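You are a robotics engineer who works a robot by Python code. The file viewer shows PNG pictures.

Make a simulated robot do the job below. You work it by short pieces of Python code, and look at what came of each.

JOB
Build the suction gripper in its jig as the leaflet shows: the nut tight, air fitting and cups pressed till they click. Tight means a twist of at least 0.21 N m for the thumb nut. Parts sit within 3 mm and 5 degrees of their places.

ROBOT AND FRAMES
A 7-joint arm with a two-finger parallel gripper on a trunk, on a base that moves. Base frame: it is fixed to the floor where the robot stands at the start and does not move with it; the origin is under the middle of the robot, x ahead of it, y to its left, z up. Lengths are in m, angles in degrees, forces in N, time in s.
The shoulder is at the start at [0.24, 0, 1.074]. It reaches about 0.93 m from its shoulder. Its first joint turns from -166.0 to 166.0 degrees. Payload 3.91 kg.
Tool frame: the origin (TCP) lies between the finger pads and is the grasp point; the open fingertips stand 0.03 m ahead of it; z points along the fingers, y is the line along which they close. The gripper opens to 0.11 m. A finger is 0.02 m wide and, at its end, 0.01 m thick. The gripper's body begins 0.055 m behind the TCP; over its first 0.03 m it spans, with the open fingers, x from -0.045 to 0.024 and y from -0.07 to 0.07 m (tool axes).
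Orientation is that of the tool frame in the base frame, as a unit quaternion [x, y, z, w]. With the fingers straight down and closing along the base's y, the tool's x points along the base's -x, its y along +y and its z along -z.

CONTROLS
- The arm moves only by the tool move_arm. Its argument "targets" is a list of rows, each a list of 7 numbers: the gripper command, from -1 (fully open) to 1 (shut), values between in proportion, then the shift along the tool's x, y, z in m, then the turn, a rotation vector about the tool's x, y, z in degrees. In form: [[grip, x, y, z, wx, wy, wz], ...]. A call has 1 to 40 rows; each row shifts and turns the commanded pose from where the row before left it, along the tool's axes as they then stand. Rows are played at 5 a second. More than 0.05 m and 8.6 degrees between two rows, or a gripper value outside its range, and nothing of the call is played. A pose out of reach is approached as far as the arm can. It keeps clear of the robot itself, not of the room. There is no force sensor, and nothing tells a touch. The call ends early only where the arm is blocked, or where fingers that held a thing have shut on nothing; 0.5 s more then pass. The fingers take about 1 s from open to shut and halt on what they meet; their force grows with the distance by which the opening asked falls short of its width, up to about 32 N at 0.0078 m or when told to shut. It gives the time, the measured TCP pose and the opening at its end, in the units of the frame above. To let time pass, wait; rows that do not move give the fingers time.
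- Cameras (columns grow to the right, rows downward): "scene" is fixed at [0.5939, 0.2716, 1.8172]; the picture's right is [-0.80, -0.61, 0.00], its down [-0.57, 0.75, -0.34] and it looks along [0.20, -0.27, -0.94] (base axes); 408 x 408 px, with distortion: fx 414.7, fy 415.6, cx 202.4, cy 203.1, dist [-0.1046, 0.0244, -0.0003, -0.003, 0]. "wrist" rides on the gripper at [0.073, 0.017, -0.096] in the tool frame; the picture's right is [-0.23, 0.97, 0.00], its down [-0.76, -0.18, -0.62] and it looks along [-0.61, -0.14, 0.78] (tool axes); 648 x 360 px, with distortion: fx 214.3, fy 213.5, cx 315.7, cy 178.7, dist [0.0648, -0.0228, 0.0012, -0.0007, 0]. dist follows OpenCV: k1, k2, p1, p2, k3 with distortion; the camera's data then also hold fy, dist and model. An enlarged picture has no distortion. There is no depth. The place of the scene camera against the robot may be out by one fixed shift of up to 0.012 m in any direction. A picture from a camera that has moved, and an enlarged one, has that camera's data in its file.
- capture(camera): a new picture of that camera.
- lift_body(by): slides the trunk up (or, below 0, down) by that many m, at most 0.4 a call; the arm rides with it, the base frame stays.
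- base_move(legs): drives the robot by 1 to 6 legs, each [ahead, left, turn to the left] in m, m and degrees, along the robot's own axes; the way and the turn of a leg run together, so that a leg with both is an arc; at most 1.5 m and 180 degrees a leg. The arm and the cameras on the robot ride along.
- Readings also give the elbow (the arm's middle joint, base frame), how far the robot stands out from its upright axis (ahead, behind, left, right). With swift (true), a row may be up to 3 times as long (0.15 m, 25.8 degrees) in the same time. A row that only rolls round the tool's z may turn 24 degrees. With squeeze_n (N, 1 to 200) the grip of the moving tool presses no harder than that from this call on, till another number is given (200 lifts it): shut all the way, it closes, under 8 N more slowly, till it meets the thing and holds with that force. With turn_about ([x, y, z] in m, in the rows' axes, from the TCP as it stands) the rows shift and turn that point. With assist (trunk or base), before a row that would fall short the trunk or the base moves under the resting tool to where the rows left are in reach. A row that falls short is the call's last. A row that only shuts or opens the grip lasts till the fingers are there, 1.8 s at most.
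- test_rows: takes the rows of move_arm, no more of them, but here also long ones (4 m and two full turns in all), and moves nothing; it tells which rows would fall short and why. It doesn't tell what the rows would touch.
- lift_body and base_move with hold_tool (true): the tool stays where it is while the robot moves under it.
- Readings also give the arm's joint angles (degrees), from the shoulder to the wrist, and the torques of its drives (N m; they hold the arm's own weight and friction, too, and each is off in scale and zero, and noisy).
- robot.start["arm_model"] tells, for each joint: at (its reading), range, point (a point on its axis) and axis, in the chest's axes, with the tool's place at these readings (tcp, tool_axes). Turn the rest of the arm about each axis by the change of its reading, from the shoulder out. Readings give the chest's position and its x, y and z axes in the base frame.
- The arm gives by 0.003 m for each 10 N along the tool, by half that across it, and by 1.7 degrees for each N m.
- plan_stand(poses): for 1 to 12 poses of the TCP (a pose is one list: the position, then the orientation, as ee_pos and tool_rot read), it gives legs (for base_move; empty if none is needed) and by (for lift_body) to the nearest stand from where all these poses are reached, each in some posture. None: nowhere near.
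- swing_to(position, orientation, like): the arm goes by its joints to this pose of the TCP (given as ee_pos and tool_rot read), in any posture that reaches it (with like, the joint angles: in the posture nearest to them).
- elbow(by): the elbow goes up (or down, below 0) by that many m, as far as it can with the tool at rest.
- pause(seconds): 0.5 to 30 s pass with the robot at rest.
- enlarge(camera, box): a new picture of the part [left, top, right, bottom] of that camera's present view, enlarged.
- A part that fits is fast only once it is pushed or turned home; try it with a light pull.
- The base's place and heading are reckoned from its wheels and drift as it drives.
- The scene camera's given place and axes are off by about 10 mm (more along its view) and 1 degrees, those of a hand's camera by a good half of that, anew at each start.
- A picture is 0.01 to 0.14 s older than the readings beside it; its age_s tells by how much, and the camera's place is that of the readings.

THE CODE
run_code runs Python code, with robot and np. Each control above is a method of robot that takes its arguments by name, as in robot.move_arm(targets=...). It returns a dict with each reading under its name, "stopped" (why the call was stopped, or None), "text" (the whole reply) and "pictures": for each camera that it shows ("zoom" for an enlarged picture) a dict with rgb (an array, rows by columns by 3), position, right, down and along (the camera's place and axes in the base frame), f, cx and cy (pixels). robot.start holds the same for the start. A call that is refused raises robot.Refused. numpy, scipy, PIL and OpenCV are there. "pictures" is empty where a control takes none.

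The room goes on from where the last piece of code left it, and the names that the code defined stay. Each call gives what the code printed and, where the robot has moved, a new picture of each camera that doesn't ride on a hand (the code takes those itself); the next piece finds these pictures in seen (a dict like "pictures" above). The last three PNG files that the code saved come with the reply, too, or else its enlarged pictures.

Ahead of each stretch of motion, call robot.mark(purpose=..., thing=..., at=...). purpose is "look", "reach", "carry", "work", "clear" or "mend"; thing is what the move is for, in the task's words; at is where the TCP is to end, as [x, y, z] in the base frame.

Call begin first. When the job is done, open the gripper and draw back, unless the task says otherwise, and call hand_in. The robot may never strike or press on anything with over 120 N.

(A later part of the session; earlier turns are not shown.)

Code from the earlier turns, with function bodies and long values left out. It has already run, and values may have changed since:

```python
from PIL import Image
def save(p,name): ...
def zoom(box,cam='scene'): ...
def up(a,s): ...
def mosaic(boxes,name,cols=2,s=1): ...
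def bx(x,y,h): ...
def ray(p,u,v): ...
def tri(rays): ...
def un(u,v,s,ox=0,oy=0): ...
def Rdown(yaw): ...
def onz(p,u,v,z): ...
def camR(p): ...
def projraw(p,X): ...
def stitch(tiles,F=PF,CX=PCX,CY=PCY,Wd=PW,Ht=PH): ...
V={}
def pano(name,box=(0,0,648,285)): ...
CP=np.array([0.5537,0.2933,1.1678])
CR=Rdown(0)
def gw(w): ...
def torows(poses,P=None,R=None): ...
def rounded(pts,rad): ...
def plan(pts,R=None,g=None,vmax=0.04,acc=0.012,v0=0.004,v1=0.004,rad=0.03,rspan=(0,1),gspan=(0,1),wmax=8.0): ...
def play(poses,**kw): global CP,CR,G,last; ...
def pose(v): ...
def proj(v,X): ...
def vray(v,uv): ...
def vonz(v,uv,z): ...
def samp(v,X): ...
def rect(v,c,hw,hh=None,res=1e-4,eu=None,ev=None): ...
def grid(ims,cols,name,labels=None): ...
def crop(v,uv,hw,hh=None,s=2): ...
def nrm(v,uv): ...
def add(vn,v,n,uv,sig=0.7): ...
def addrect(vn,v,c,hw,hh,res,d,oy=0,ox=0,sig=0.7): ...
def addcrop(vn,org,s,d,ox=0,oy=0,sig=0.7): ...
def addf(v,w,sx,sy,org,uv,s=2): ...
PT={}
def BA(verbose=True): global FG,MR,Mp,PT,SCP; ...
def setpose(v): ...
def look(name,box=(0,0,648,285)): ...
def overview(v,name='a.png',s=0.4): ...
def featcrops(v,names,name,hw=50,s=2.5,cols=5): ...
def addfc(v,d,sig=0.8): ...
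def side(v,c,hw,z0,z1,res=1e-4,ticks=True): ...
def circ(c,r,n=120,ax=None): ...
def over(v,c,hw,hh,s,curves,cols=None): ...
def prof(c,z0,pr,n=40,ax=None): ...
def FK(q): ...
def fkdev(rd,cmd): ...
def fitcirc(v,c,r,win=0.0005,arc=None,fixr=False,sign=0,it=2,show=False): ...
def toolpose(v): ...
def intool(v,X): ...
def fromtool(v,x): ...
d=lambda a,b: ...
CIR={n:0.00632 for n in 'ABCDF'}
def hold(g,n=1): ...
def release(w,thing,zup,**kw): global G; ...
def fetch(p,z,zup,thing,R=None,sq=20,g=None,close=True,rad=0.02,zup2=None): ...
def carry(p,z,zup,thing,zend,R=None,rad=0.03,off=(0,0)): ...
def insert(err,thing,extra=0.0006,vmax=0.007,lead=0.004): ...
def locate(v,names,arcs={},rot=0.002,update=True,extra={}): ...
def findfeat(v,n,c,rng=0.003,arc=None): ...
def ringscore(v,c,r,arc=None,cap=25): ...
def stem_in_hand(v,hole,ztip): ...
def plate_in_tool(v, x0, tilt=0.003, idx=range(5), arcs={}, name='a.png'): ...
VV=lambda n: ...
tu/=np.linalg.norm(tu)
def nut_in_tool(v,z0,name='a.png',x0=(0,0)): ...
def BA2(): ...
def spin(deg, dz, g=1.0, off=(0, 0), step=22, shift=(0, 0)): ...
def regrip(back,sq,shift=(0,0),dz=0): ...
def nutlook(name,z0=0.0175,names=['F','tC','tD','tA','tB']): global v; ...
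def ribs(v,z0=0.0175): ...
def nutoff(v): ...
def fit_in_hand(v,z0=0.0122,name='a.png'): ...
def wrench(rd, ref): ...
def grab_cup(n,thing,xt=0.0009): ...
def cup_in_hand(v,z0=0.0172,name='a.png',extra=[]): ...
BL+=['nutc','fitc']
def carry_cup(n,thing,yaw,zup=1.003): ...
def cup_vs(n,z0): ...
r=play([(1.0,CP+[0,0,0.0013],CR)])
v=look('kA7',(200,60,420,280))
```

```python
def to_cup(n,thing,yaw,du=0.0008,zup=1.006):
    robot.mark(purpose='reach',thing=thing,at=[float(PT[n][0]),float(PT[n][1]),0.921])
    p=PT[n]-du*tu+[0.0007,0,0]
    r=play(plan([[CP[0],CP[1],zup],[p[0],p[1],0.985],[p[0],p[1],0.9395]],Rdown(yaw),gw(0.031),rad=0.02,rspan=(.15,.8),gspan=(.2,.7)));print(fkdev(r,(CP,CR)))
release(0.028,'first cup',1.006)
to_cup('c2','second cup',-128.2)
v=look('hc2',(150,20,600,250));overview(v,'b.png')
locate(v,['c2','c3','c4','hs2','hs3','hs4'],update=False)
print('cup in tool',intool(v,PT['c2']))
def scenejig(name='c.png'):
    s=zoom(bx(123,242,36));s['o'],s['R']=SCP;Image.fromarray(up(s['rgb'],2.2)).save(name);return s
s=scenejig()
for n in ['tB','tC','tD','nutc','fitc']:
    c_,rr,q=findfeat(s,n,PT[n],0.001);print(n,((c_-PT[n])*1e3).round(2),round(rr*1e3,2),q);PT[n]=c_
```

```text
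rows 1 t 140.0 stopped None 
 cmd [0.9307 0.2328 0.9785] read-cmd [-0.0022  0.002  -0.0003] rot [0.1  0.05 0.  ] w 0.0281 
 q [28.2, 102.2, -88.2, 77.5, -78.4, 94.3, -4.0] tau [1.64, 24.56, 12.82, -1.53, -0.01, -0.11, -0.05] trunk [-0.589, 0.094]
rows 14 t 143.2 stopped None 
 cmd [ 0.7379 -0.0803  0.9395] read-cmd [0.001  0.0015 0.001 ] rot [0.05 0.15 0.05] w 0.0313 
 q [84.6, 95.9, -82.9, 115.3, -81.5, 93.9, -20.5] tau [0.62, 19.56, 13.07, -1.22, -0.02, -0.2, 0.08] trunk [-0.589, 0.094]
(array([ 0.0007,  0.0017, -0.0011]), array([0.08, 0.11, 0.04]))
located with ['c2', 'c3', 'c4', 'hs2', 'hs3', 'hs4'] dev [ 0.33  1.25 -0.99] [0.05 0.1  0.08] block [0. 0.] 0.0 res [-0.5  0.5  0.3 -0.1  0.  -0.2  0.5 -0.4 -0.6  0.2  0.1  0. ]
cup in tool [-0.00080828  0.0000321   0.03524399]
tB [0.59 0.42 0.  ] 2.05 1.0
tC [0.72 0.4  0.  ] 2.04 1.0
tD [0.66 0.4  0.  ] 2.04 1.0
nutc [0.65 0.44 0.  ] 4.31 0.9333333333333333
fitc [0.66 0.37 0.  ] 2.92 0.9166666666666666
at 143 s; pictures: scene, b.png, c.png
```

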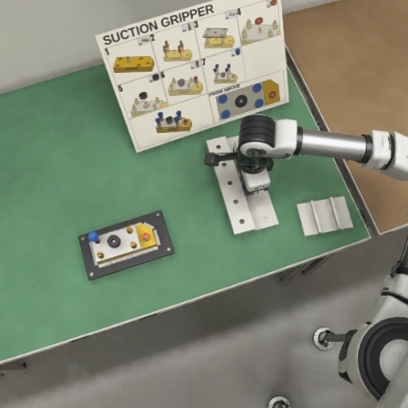

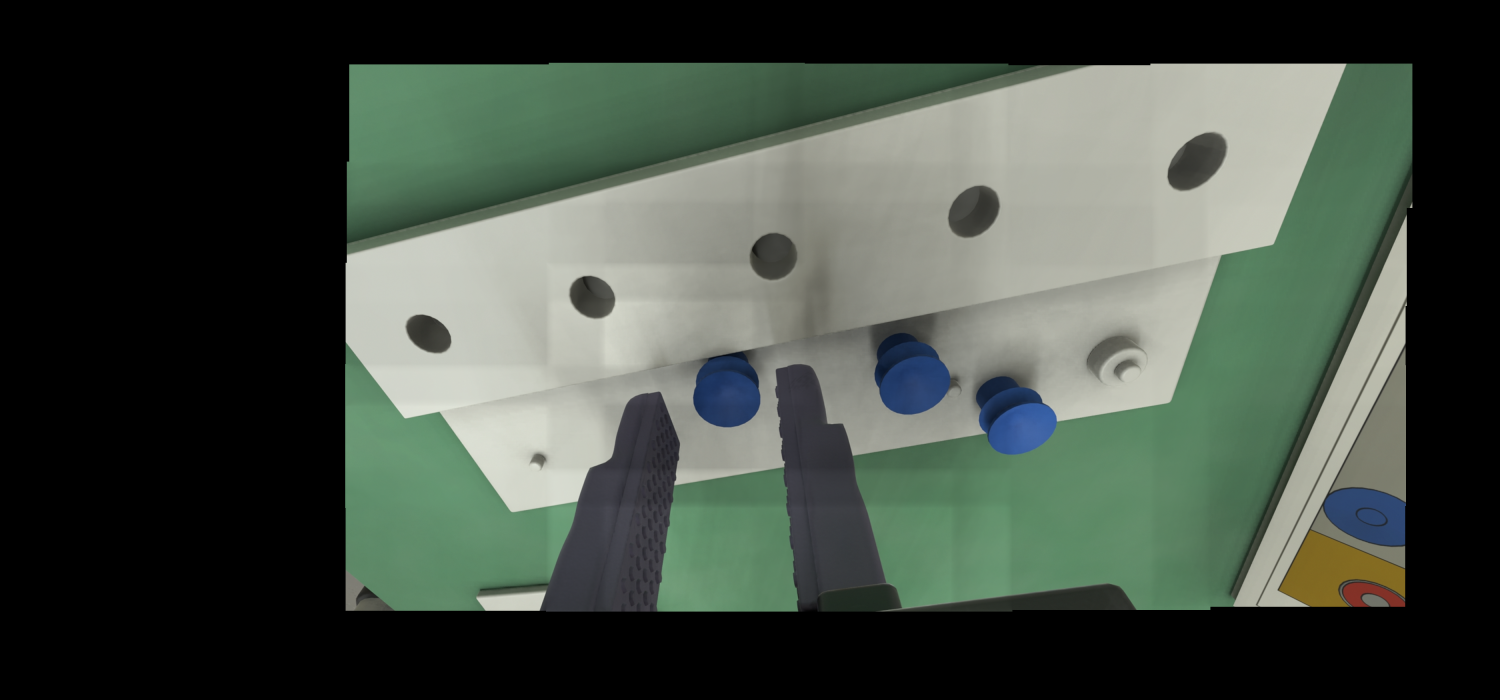

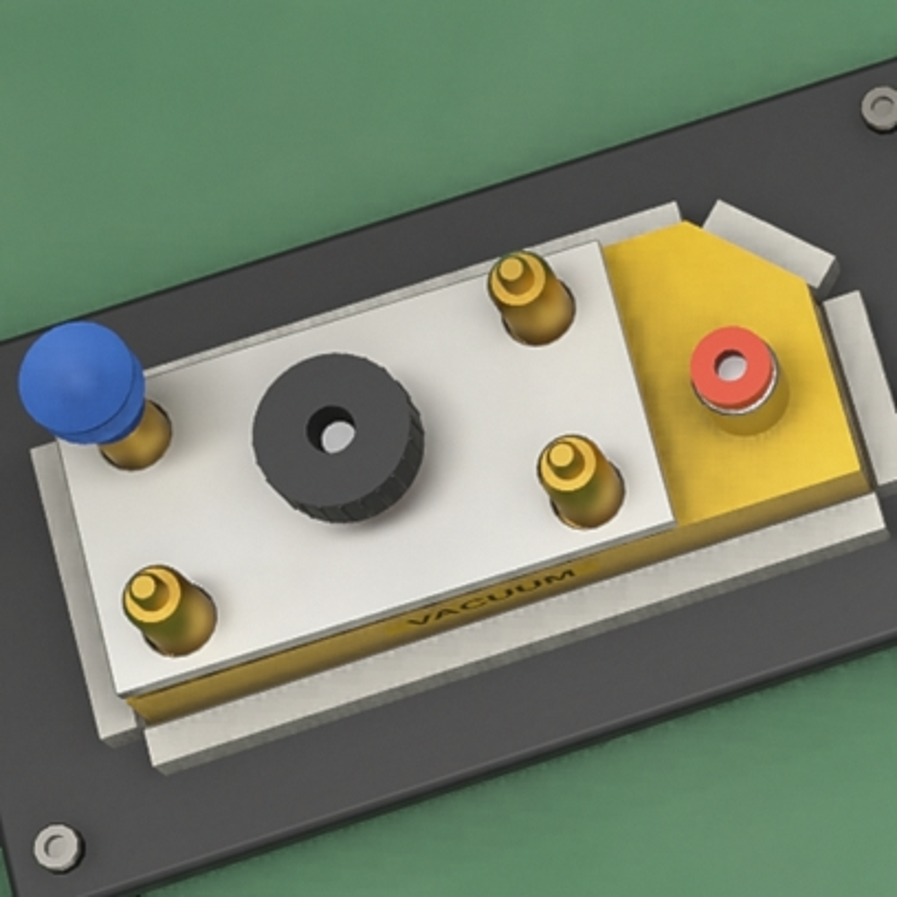

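```python
for n in ['A','B','C','D','F','stud','tA']: PT[n]=PT[n]+[0.00065,0.0004,0]
r=grab_cup('c2','second cup',xt=0.0008)
v=look('gc2',(200,50,560,230))
locate(v,['c3','c4','hs2','hs3','hs4'],update=False)
zc=intool(v,PT['c2']);print(zc)
cs=cup_in_hand(v,zc[2],'c.png')
if 0.017<r['gripper_width']<0.021:
    carry_cup('C','second cup',-126)
    v=look('kC',(110,0,520,280));overview(v,'b.png')
    locate(v,['tD','nutc','scfr','scnr'])
    cs=cup_vs('C',zc[2])
```

```text
rows 4 t 145.1 stopped None 
 cmd [ 0.7369 -0.0816  0.9215] read-cmd [0.0002 0.0006 0.0002] rot [0.05 0.15 0.05] w 0.0189 
 q [84.9, 94.4, -84.5, 115.7, -83.6, 93.1, -20.6] tau [1.42, 19.66, 13.38, -0.9, 0.02, -0.16, -0.12] trunk [-0.589, 0.094]
(array([0.001 , 0.0005, 0.0002]), array([ 0.  ,  0.09, -0.03]))
located with ['c3', 'c4', 'hs2', 'hs3', 'hs4'] dev [ 0.28  0.28 -1.9 ] [0.06 0.06 0.08] block [0. 0.] 0.0 res [ 0.1 -0.1 -0.  -0.3  0.1 -0.2 -0.8  0.4  0.3  0.1]
[ 0.0015797  -0.00060197  0.01628974]
  ring 0 [ 1.22 -0.08 16.29] 10.003 0.92
  ring 1 [ 1.17 -0.08 25.69] 9.7 0.86
  ring 2 [ 1.64  0.32 37.29] 6.5 0.28
rows 13 t 148.2 stopped None 
 cmd [0.8862 0.1717 0.986 ] read-cmd [-0.0025  0.0042 -0.0007] rot [-0.05 -0.15 -0.25] w 0.0182 
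 q [40.7, 103.6, -85.8, 91.1, -76.6, 93.8, -2.5] tau [1.76, 23.31, 14.14, -1.46, -0.06, -0.19, -0.02] trunk [-0.589, 0.094]
(array([-0.001 ,  0.0024,  0.0013]), array([-0.18, -0.25, -0.17]))
located with ['tD', 'nutc', 'scfr', 'scnr'] dev [-0.68  3.94  0.39] [-0.1  -0.18 -0.14] block [-0.12  0.96] -0.04 res [ 0.1 -2.2 -0.   0.7  0.6 -0.7 -3.3  1. ]
  ring 0 [ 1.16 -0.09 16.29] 10.004 0.89
  ring 1 [ 1.1  -0.12 25.69] 9.7 0.94
  ring 2 [ 1.26  0.08 37.29] 6.5 0.97
vs tip [array([ 0.64,  3.03, 28.43]), array([ 0.61,  2.99, 19.03]), array([0.9 , 2.98, 7.43])]
top on axis [-1.23  1.55 25.35]
at 148 s; pictures: scene, c.png, b.png, a.png
```

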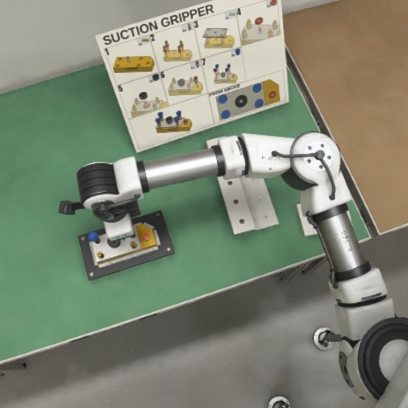

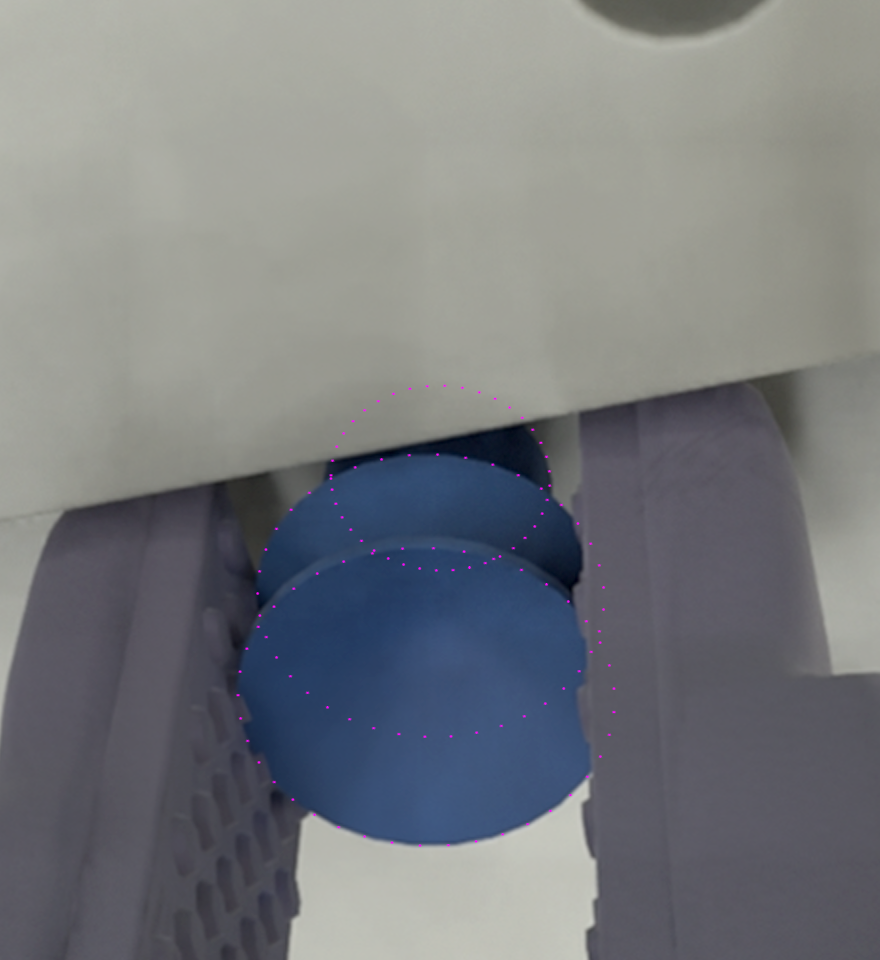

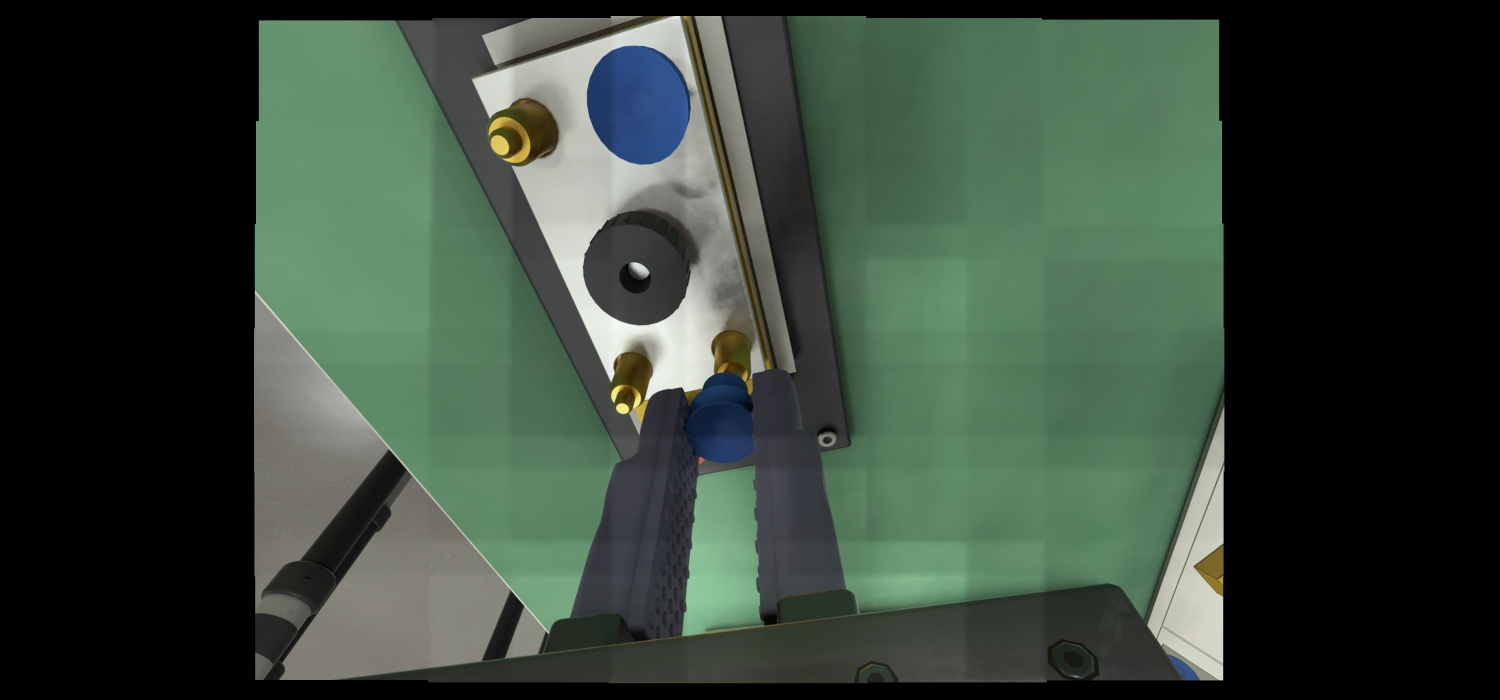

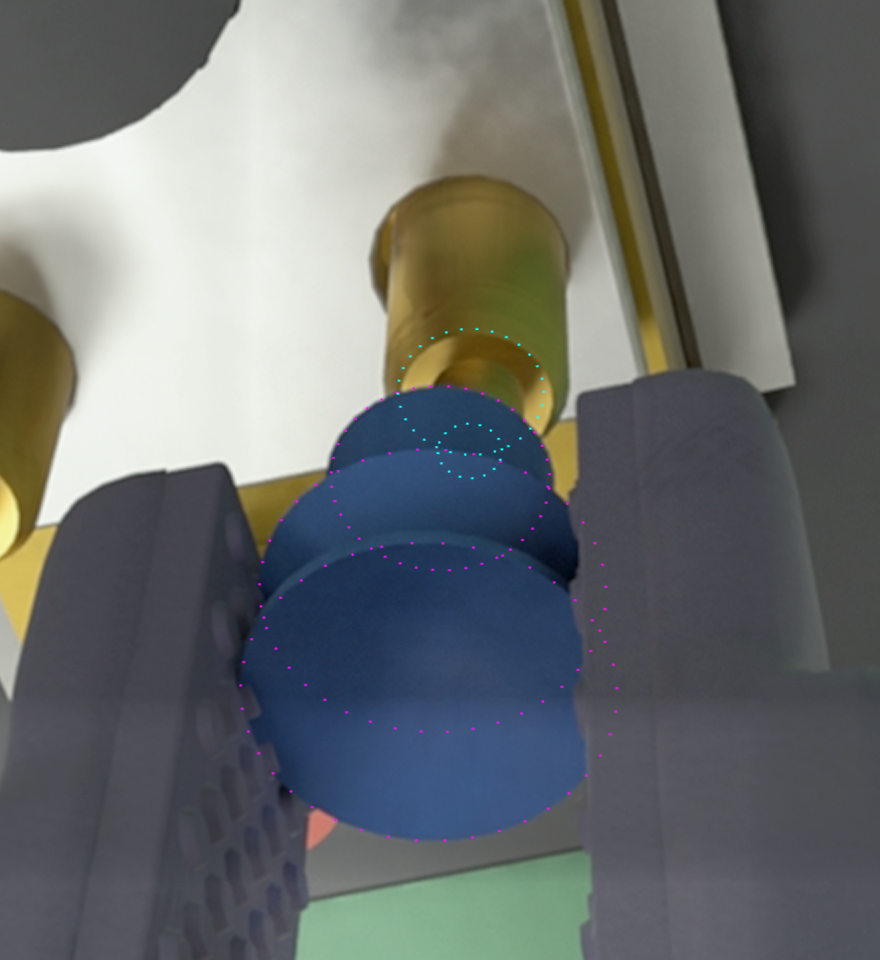

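```python
def reset_from_scene(s,names):
    for n in names:
        c_,rr,q=findfeat(s,n,PT[n],0.0015);print(n,((c_-PT[n])*1e3).round(2),round(rr*1e3,2),round(q,2));PT[n]=c_
PT['nutc'][2]-=0.0003
reset_from_scene(s,['tB','tC','tD','nutc','fitc'])
locate(v,['tB','tD','nutc','scfr'])
cs=cup_vs('C',zc[2])
def shoulder(n):
    c_,rr,q=fitcirc(v,PT['t'+n]-[0,0,.007],.0046,.0006,arc=[(-70,70)],fixr=True);print('shoulder vs tip',n,((c_-PT['t'+n])*1e3).round(2),round(q,2))
shoulder('C');shoulder('D');shoulder('B')
```

```text
tB [ 0.08 -0.96  0.  ] 2.05 1.0
tC [ 0.15 -0.97  0.  ] 2.04 1.0
tD [ 0.13 -0.99  0.  ] 2.04 1.0
nutc [ 0.22 -0.98  0.  ] 4.31 0.93
fitc [ 0.16 -0.99  0.  ] 2.92 0.93
located with ['tB', 'tD', 'nutc', 'scfr'] dev [-1.28  2.93 -1.22] [-0.13 -0.24 -0.15] block [0.15 0.15] -0.16 res [-0.2  0.5 -0.6  0.2  1.3 -2.2 -0.  -0.1]
  ring 0 [ 1.15 -0.08 16.29] 10.001 0.89
  ring 1 [ 1.1  -0.13 25.69] 9.7 0.94
  ring 2 [ 1.26  0.08 37.29] 6.5 0.97
vs tip [array([-0.13,  2.81, 26.81]), array([-0.16,  2.77, 17.41]), array([0.15, 2.75, 5.81])]
top on axis [-1.42  1.79 24.69]
shoulder vs tip C [-0.03 -0.03 -7.  ] 0.96
shoulder vs tip D [ 0.06 -0.06 -7.  ] 1.0
shoulder vs tip B [ 0.1  -0.05 -7.  ] 0.98
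at 148 s; pictures: a.png
```

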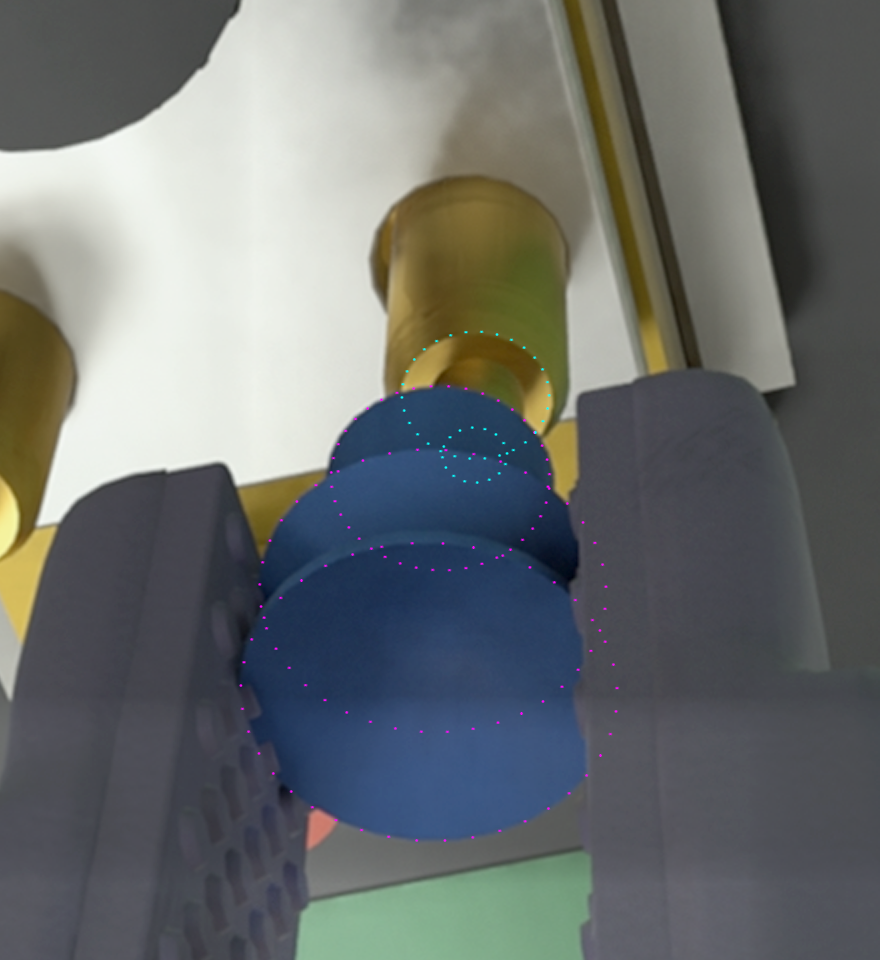

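```python
PT['nutc'][2]+=0.0006
reset_from_scene(s,['tB','tC','tD','nutc','fitc'])
FE=['tB','tD','nutc','scfr'];BX=(200,10,400,230)
locate(v,FE);cs=cup_vs('C',zc[2]);e=cs[2]-PT['tC']
tg=CP-[e[0]*.9,e[1]*.9,e[2]-0.0015]
robot.mark(purpose='carry',thing='second cup',at=[float(tg[0]),float(tg[1]),0.972])
r=play([(1.0,CP+(tg-CP)*[.7,.7,.5],CR),(1.0,tg,CR)]);print(fkdev(r,(CP,CR)))
v=look('kC2',BX);locate(v,FE);cs=cup_vs('C',zc[2])
```

```text
tB [-0.27 -0.13  0.  ] 2.05 1.0
tC [-0.03 -0.17  0.  ] 2.04 1.0
tD [-0.09 -0.25  0.  ] 2.04 1.0
nutc [-0.36 -0.11  0.  ] 4.31 0.93
fitc [-0.   -0.28  0.  ] 2.92 0.92
located with ['tB', 'tD', 'nutc', 'scfr'] dev [-1.34  2.95 -1.22] [-0.14 -0.27 -0.15] block [0.23 0.15] -0.09 res [ 0.1 -0.1  0.3 -0.1 -0.3  0.4 -0.  -0.1]
  ring 0 [ 1.16 -0.08 16.29] 10.001 0.91
  ring 1 [ 1.1  -0.12 25.69] 9.7 0.94
  ring 2 [ 1.26  0.07 37.29] 6.5 0.97
vs tip [array([-0.31,  2.83, 26.82]), array([-0.33,  2.78, 17.42]), array([-0.02,  2.77,  5.82])]
top on axis [-1.5   1.88 24.85]
rows 2 t 149.0 stopped None 
 cmd [0.8862 0.1692 0.9817] read-cmd [-0.0012  0.0011 -0.0019] rot [ 0.   -0.26 -0.25] w 0.0182 
 q [41.1, 103.2, -86.1, 91.4, -76.9, 93.4, -2.7] tau [1.92, 22.6, 13.35, -1.74, -0.13, -0.21, 0.08] trunk [-0.589, 0.094]
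(array([-0.001 ,  0.0021,  0.0006]), array([-0.08, -0.21, -0.17]))
located with ['tB', 'tD', 'nutc', 'scfr'] dev [-1.04  2.25 -1.86] [-0.09 -0.23 -0.17] block [ 0.01 -0.04] 0.01 res [ 0.1 -0.2  0.3 -0.2 -0.5  0.5  0.   0. ]
  ring 0 [ 1.19 -0.07 16.29] 10.003 0.89
  ring 1 [ 1.14 -0.12 25.69] 9.7 0.86
  ring 2 [ 1.33  0.06 37.29] 6.5 0.97
vs tip [array([ 0.02, -0.28, 21.85]), array([-0.02, -0.31, 12.45]), array([ 0.29, -0.27,  0.85])]
top on axis [ 0.14 -0.18 22.06]
at 149 s; pictures: scene, a.png
```

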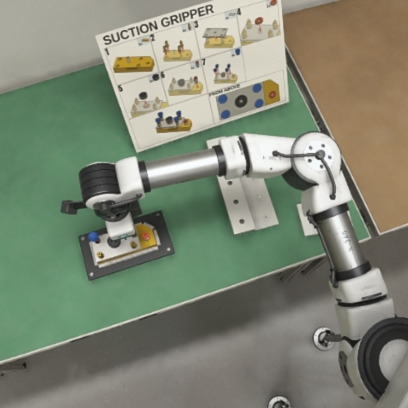

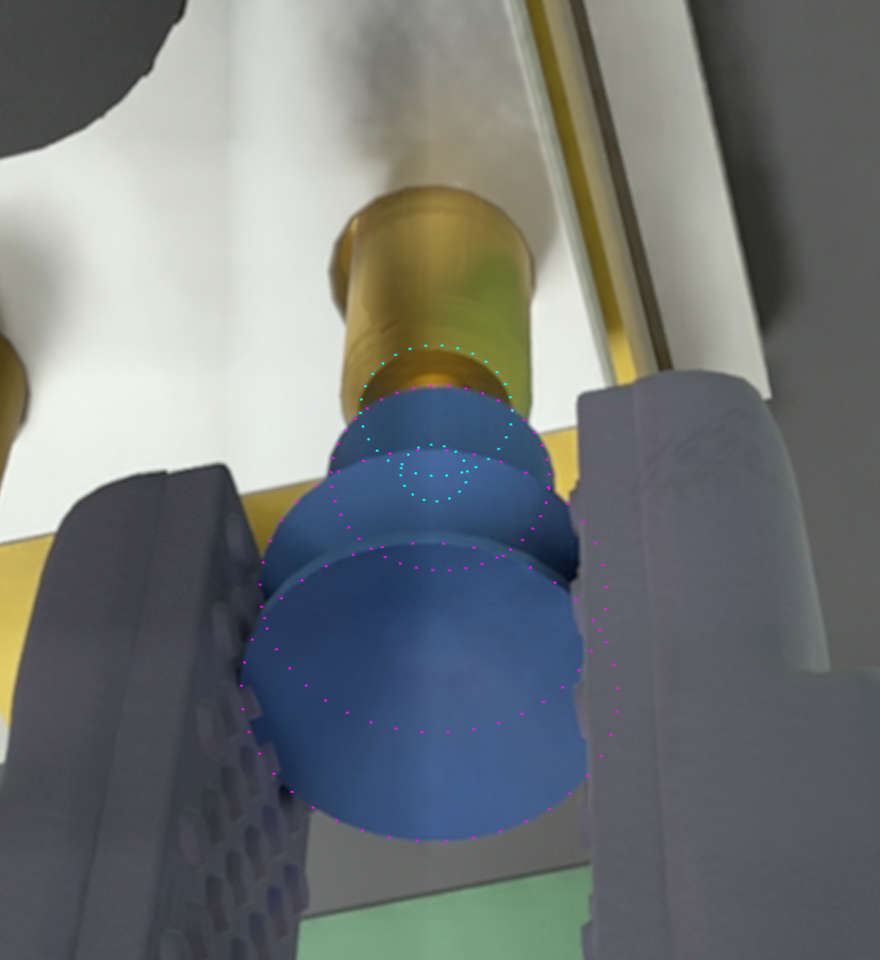

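```python
def press_cup(n,thing,z0,ref):
    global v,cs
    e=cs[2]-PT['t'+n];h=e[2]+0.0069;xy=CP[:2]-e[:2]*.85
    robot.mark(purpose='work',thing=thing,at=[float(xy[0]),float(xy[1]),float(CP[2]-h)])
    r=play([(1.0,np.array([xy[0],xy[1],CP[2]-dz]),CR) for dz in (max(e[2]-.0003,.0005),e[2]+.003,h-.0005,h+.0025,h+.0058)]);print(fkdev(r,(CP,CR)));F=wrench(r,ref);print('force',F)
    v=look('k%s_p'%n,BX);locate(v,FE);cs=cup_vs(n,z0);return F
def pull_cup(n,thing,z0,ref,F):
    global v,cs
    dz=-F[2]*0.0003+0.0034;dxy=np.clip(-F[:2]*0.00012,-.0006,.0006)
    robot.mark(purpose='work',thing=thing,at=(CP+[0,0,dz]).tolist())
    r=play([(1.0,CP+[dxy[0],dxy[1],dz*k],CR) for k in (.4,.8,1)]);print(fkdev(r,(CP,CR)));F=wrench(r,ref);print('force',F)
    v=look('k%s_u'%n,BX);locate(v,FE);cs=cup_vs(n,z0);return F
ref={'joint torques':np.mean([V[k]['read']['joint torques'] for k in ('kC','kC2')],0)}
F=press_cup('C','second cup',zc[2],ref)
if abs((cs[2]-PT['tC'])[2]+.0069)<0.0005 and F[2]<-14: F=pull_cup('C','second cup',zc[2],ref,F)
```

```text
rows 5 t 150.3 stopped None 
 cmd [0.886  0.1694 0.9681] read-cmd [-0.0003  0.0025  0.0053] rot [ 0.05 -0.36  0.  ] w 0.0182 
 q [41.2, 102.5, -86.7, 91.8, -77.5, 92.6, -2.7] tau [2.14, 17.02, 5.91, -1.6, -0.6, -0.03, -0.05] trunk [-0.589, 0.094]
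(array([-0.0004,  0.0021,  0.005 ]), array([ 0.11, -0.23, -0.04]))
force [  1.6  -2.  -18.1]
located with ['tD', 'scfr'] dev [-0.73  2.47  4.52] [ 0.11 -0.22 -0.06] block [-0.22  0.05] -0.05 res [ 0.  -0.  -0.1  0. ]
  ring 0 [ 1.19 -0.08 16.29] 9.987 0.88
  ring 1 [ 1.12 -0.1  25.69] 9.7 0.91
  ring 2 [ 1.28  0.04 37.29] 6.5 1.0
vs tip [array([ 0.33,  0.17, 14.69]), array([0.3 , 0.14, 5.29]), array([ 0.56,  0.21, -6.31])]
top on axis [ 0.04 -0.05 14.21]
at 150 s; pictures: scene, a.png
```

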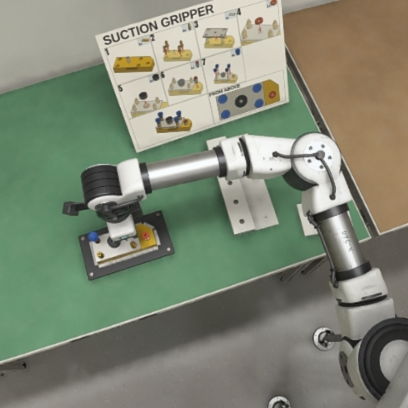

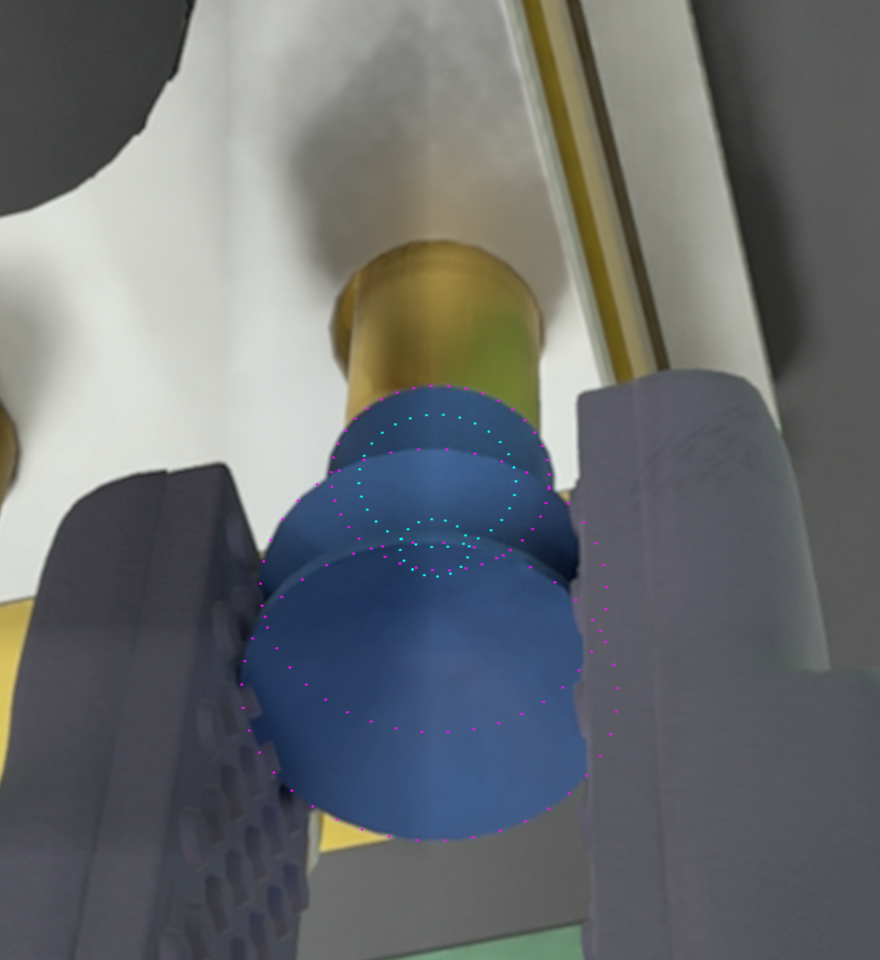

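```python
F=pull_cup('C','second cup',zc[2],ref,F)
print({n:(v['ob'][n]-V['kC_p']['ob'][n]).round(1) for n in v['ob'] if n in V['kC_p']['ob']})
```

```text
rows 3 t 151.2 stopped None 
 cmd [0.8858 0.1696 0.977 ] read-cmd [-0.0005  0.0012 -0.0025] rot [0.1  0.05 0.  ] w 0.0182 
 q [41.2, 102.6, -86.6, 91.6, -77.1, 93.0, -2.9] tau [2.16, 25.49, 16.82, -3.06, -0.45, 0.0, 0.0] trunk [-0.589, 0.094]
(array([-0.0011,  0.0011, -0.0022]), array([0.09, 0.18, 0.  ]))
force [ 0.8 -1.6  8. ]
located with ['tB', 'tD', 'nutc', 'scfr'] dev [-0.5   1.37 -5.  ] [0.07 0.12 0.  ] block [ 0.15 -0.53] 0.44 res [ 0.1 -0.2  0.2 -0.5 -0.3  0.8  0.1  0. ]
  ring 0 [ 1.2  -0.07 16.29] 10.016 0.91
  ring 1 [ 1.14 -0.09 25.69] 9.7 0.91
  ring 2 [ 1.3   0.03 37.29] 6.5 1.0
vs tip [array([-0.19, -0.11, 13.99]), array([-0.26, -0.13,  4.59]), array([-0.09, -0.07, -7.01])]
top on axis [-0.02  0.02 14.28]
{'tD': array([0.4, 0.3]), 'scfr': array([-1.9, -1.9])}
at 151 s; pictures: scene, a.png
```

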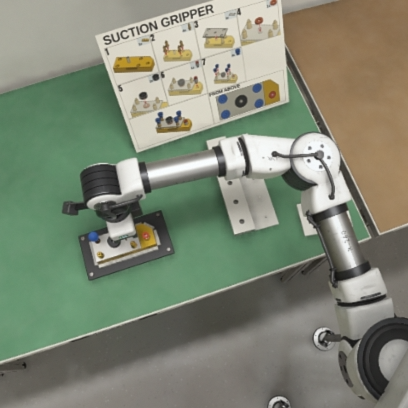

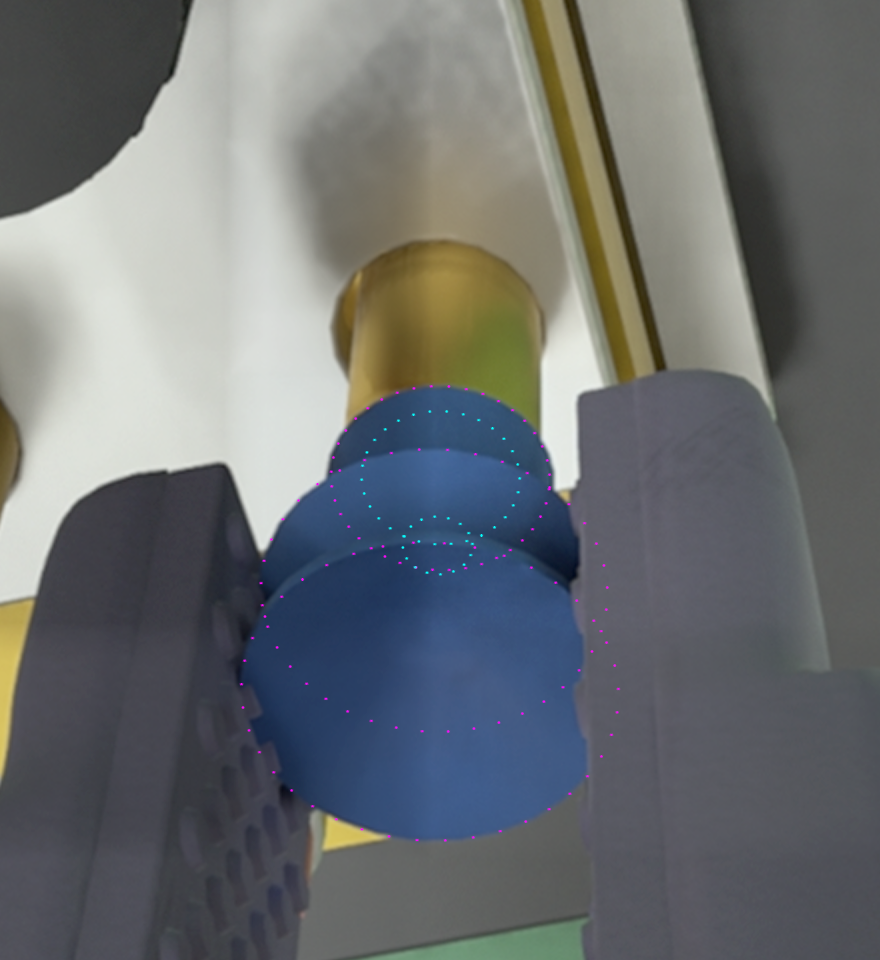

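```python
release(0.028,'second cup',1.006)
to_cup('c3','third cup',-119,du=0)
v=look('hc3',(130,20,560,250));overview(v,'b.png')
locate(v,['c3','hs2','hs3','hs4'],update=False)
print('cup in tool',intool(v,PT['c3']),'c4',intool(v,PT['c4']))
s=scenejig();reset_from_scene(s,['tB','tD','nutc','fitc'])
```

```text
rows 1 t 152.2 stopped None 
 cmd [0.8858 0.1696 0.977 ] read-cmd [-0.0011  0.0018 -0.0003] rot [0.1  0.05 0.  ] w 0.0283 
 q [41.1, 102.8, -86.5, 91.4, -77.0, 93.2, -2.9] tau [2.25, 23.03, 13.97, -1.48, -0.01, -0.23, 0.01] trunk [-0.589, 0.094]
rows 12 t 155.0 stopped None 
 cmd [ 0.7769 -0.119   0.9395] read-cmd [-0.0003 -0.0008  0.0001] rot [0.1  0.06 0.08] w 0.0311 
 q [81.3, 95.5, -83.9, 104.6, -83.1, 94.5, -37.2] tau [1.06, 20.65, 14.02, -0.9, -0.02, -0.21, -0.05] trunk [-0.589, 0.094]
(array([-0.0002,  0.0006, -0.0011]), array([0.01, 0.03, 0.05]))
located with ['c3', 'hs2', 'hs3', 'hs4'] dev [-0.75  0.26 -0.46] [0.03 0.02 0.13] block [0. 0.] 0.0 res [ 0.3 -0.2  0.1 -0.1 -0.5  0.3  0.1 -0. ]
cup in tool [-0.00021472  0.00018617  0.03584642] c4 [-0.02841905  0.02816338  0.0357697 ]
tB [-0.02 -0.01  0.  ] 2.07 1.0
tD [-0.02 -0.02  0.  ] 2.03 1.0
nutc [-0.03 -0.01  0.  ] 4.32 0.93
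fitc [-0.01  0.01  0.  ] 2.92 0.92
at 155 s; pictures: scene, b.png, c.png
```

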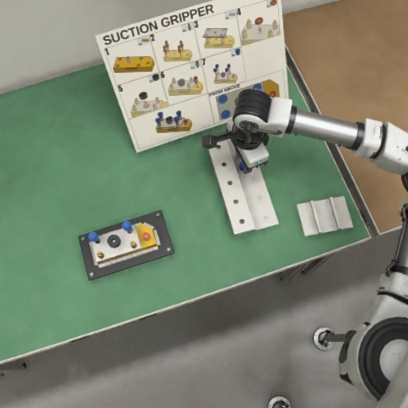

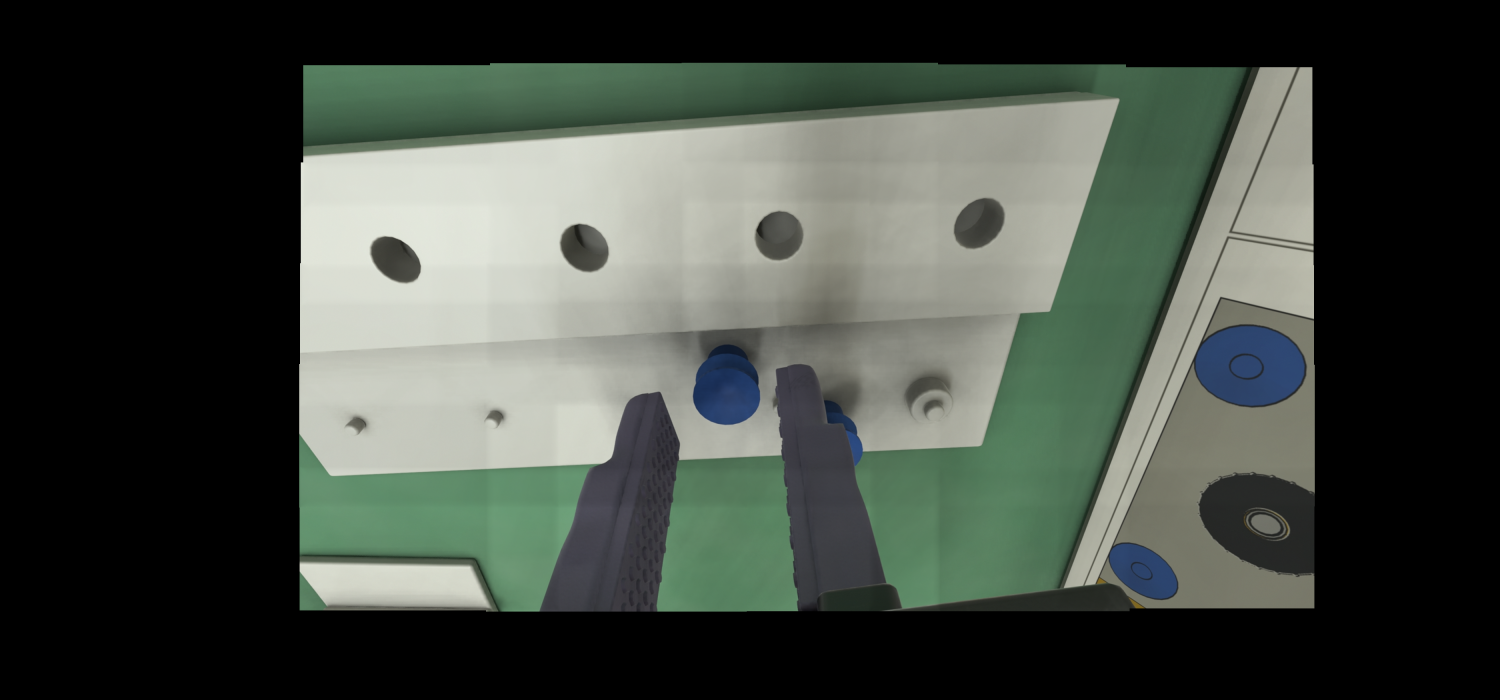

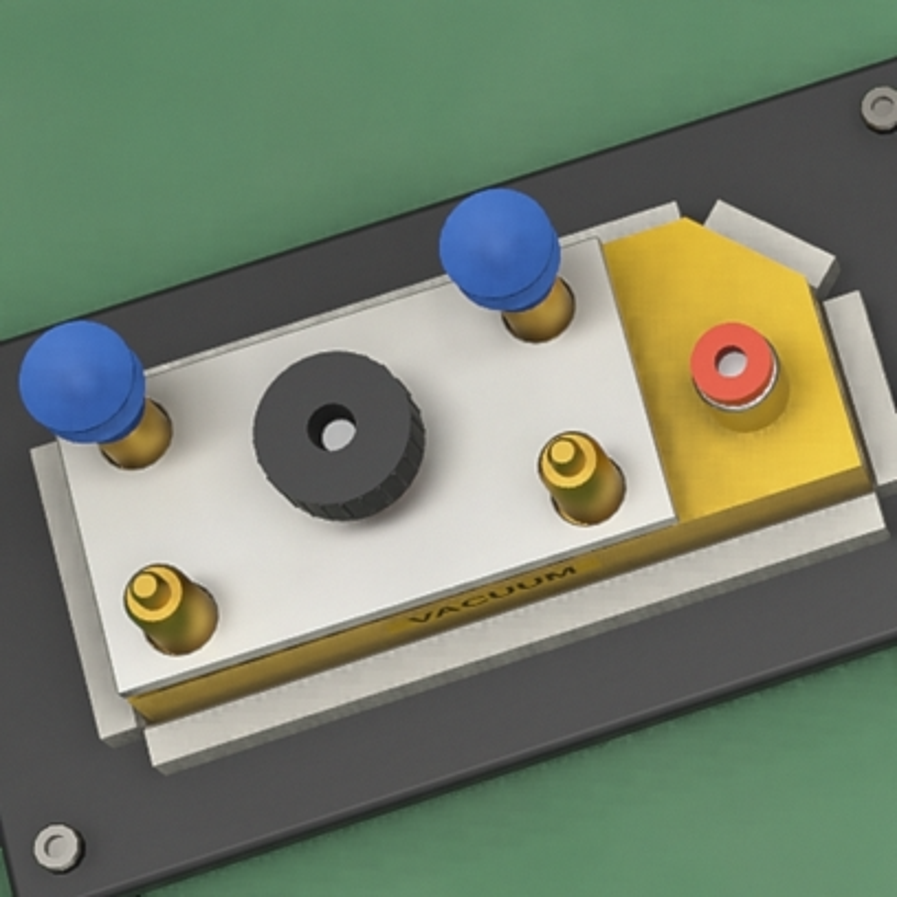

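```python
for n in 'AC':
    PT['k'+n]=findfeat(s,'cup',PT['t'+n]+[0,0,.0142],0.0015)[0];CIR['k'+n]=.01;BL.append('k'+n);print(n,PT['k'+n]-PT['t'+n])
def carry_cup(n,thing,yaw,inh,zup=1.003):
    p=PT['t'+n]+[0.0009,-0.0018,0]-Rdown(yaw).apply([inh[0],inh[1],0])
    robot.mark(purpose='carry',thing=thing,at=[float(p[0]),float(p[1]),0.973])
    r=play(hold(1.0)+plan([[CP[0],CP[1],zup],[p[0],p[1],zup],[p[0],p[1],0.9855]],Rdown(yaw),rad=0.035,rspan=(.2,.85)),squeeze_n=200);print(fkdev(r,(CP,CR)));return r
r=grab_cup('c3','third cup',xt=0)
v=look('gc3',(130,40,460,230))
locate(v,['hs2','hs3','hs4'],update=False)
zc=intool(v,PT['c3']);print(zc)
cs=cup_in_hand(v,zc[2],'c.png')
if 0.017<r['gripper_width']<0.021:
    carry_cup('B','third cup',-76,intool(v,cs[1]),zup=1.012)
    v=look('kB',(110,0,520,280));overview(v,'b.png')
    locate(v,['scnl','scfl'],update=False)
    cs=cup_vs('B',zc[2])
```

```text
A [-0.00014034 -0.00089753  0.0142    ]
C [ 0.00002784 -0.00007314  0.0142    ]
rows 4 t 157.1 stopped None 
 cmd [ 0.7769 -0.1193  0.9209] read-cmd [-0.      0.0007 -0.0007] rot [0.1  0.06 0.08] w 0.0187 
 q [81.2, 94.1, -85.8, 104.9, -84.9, 93.0, -37.2] tau [1.66, 20.99, 13.57, -0.72, -0.08, -0.21, -0.04] trunk [-0.589, 0.094]
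(array([ 0.0011,  0.0012, -0.0029]), array([0.05, 0.04, 0.17]))
located with ['hs2', 'hs3', 'hs4'] dev [ 0.65  0.58 -1.7 ] [ 0.02 -0.01  0.13] block [0. 0.] 0.0 res [ 0.1 -0.2 -0.4  0.3  0.2 -0. ]
[-0.00094615 -0.00108564  0.01595215]
  ring 0 [-1.24 -0.13 15.95] 10.05 0.92
  ring 1 [-1.24 -0.12 25.35] 9.7 0.91
  ring 2 [-1.16  0.18 36.95] 6.5 1.0
rows 16 t 160.7 stopped None 
 cmd [0.9005 0.2545 0.9855] read-cmd [-0.0019 -0.0003  0.0005] rot [ 0.02 -0.16 -0.19] w 0.0184 
 q [29.0, 101.0, -84.8, 84.2, -79.6, 96.2, -47.7] tau [1.52, 23.42, 13.2, -1.02, -0.11, -0.3, 0.05] trunk [-0.589, 0.094]
(array([-0.0017, -0.0001, -0.0007]), array([-0.06, -0.05, -0.05]))
located with ['scnl', 'scfl'] dev [-1.72 -0.32 -1.34] [-0.07 -0.04 -0.09] block [0. 0.] 0.0 res [ 0.1 -0.  -0.1  0. ]
  ring 0 [-1.27 -0.24 15.95] 10.079 0.83
  ring 1 [-1.27 -0.15 25.35] 9.7 0.94
  ring 2 [-1.16  0.18 36.95] 6.5 0.91
vs tip [array([-0.93, -2.2 , 26.53]), array([-0.83, -2.19, 17.13]), array([-0.52, -2.01,  5.53])]
top on axis [-0.87  0.02 29.3 ]
at 161 s; pictures: scene, c.png, b.png, a.png
```

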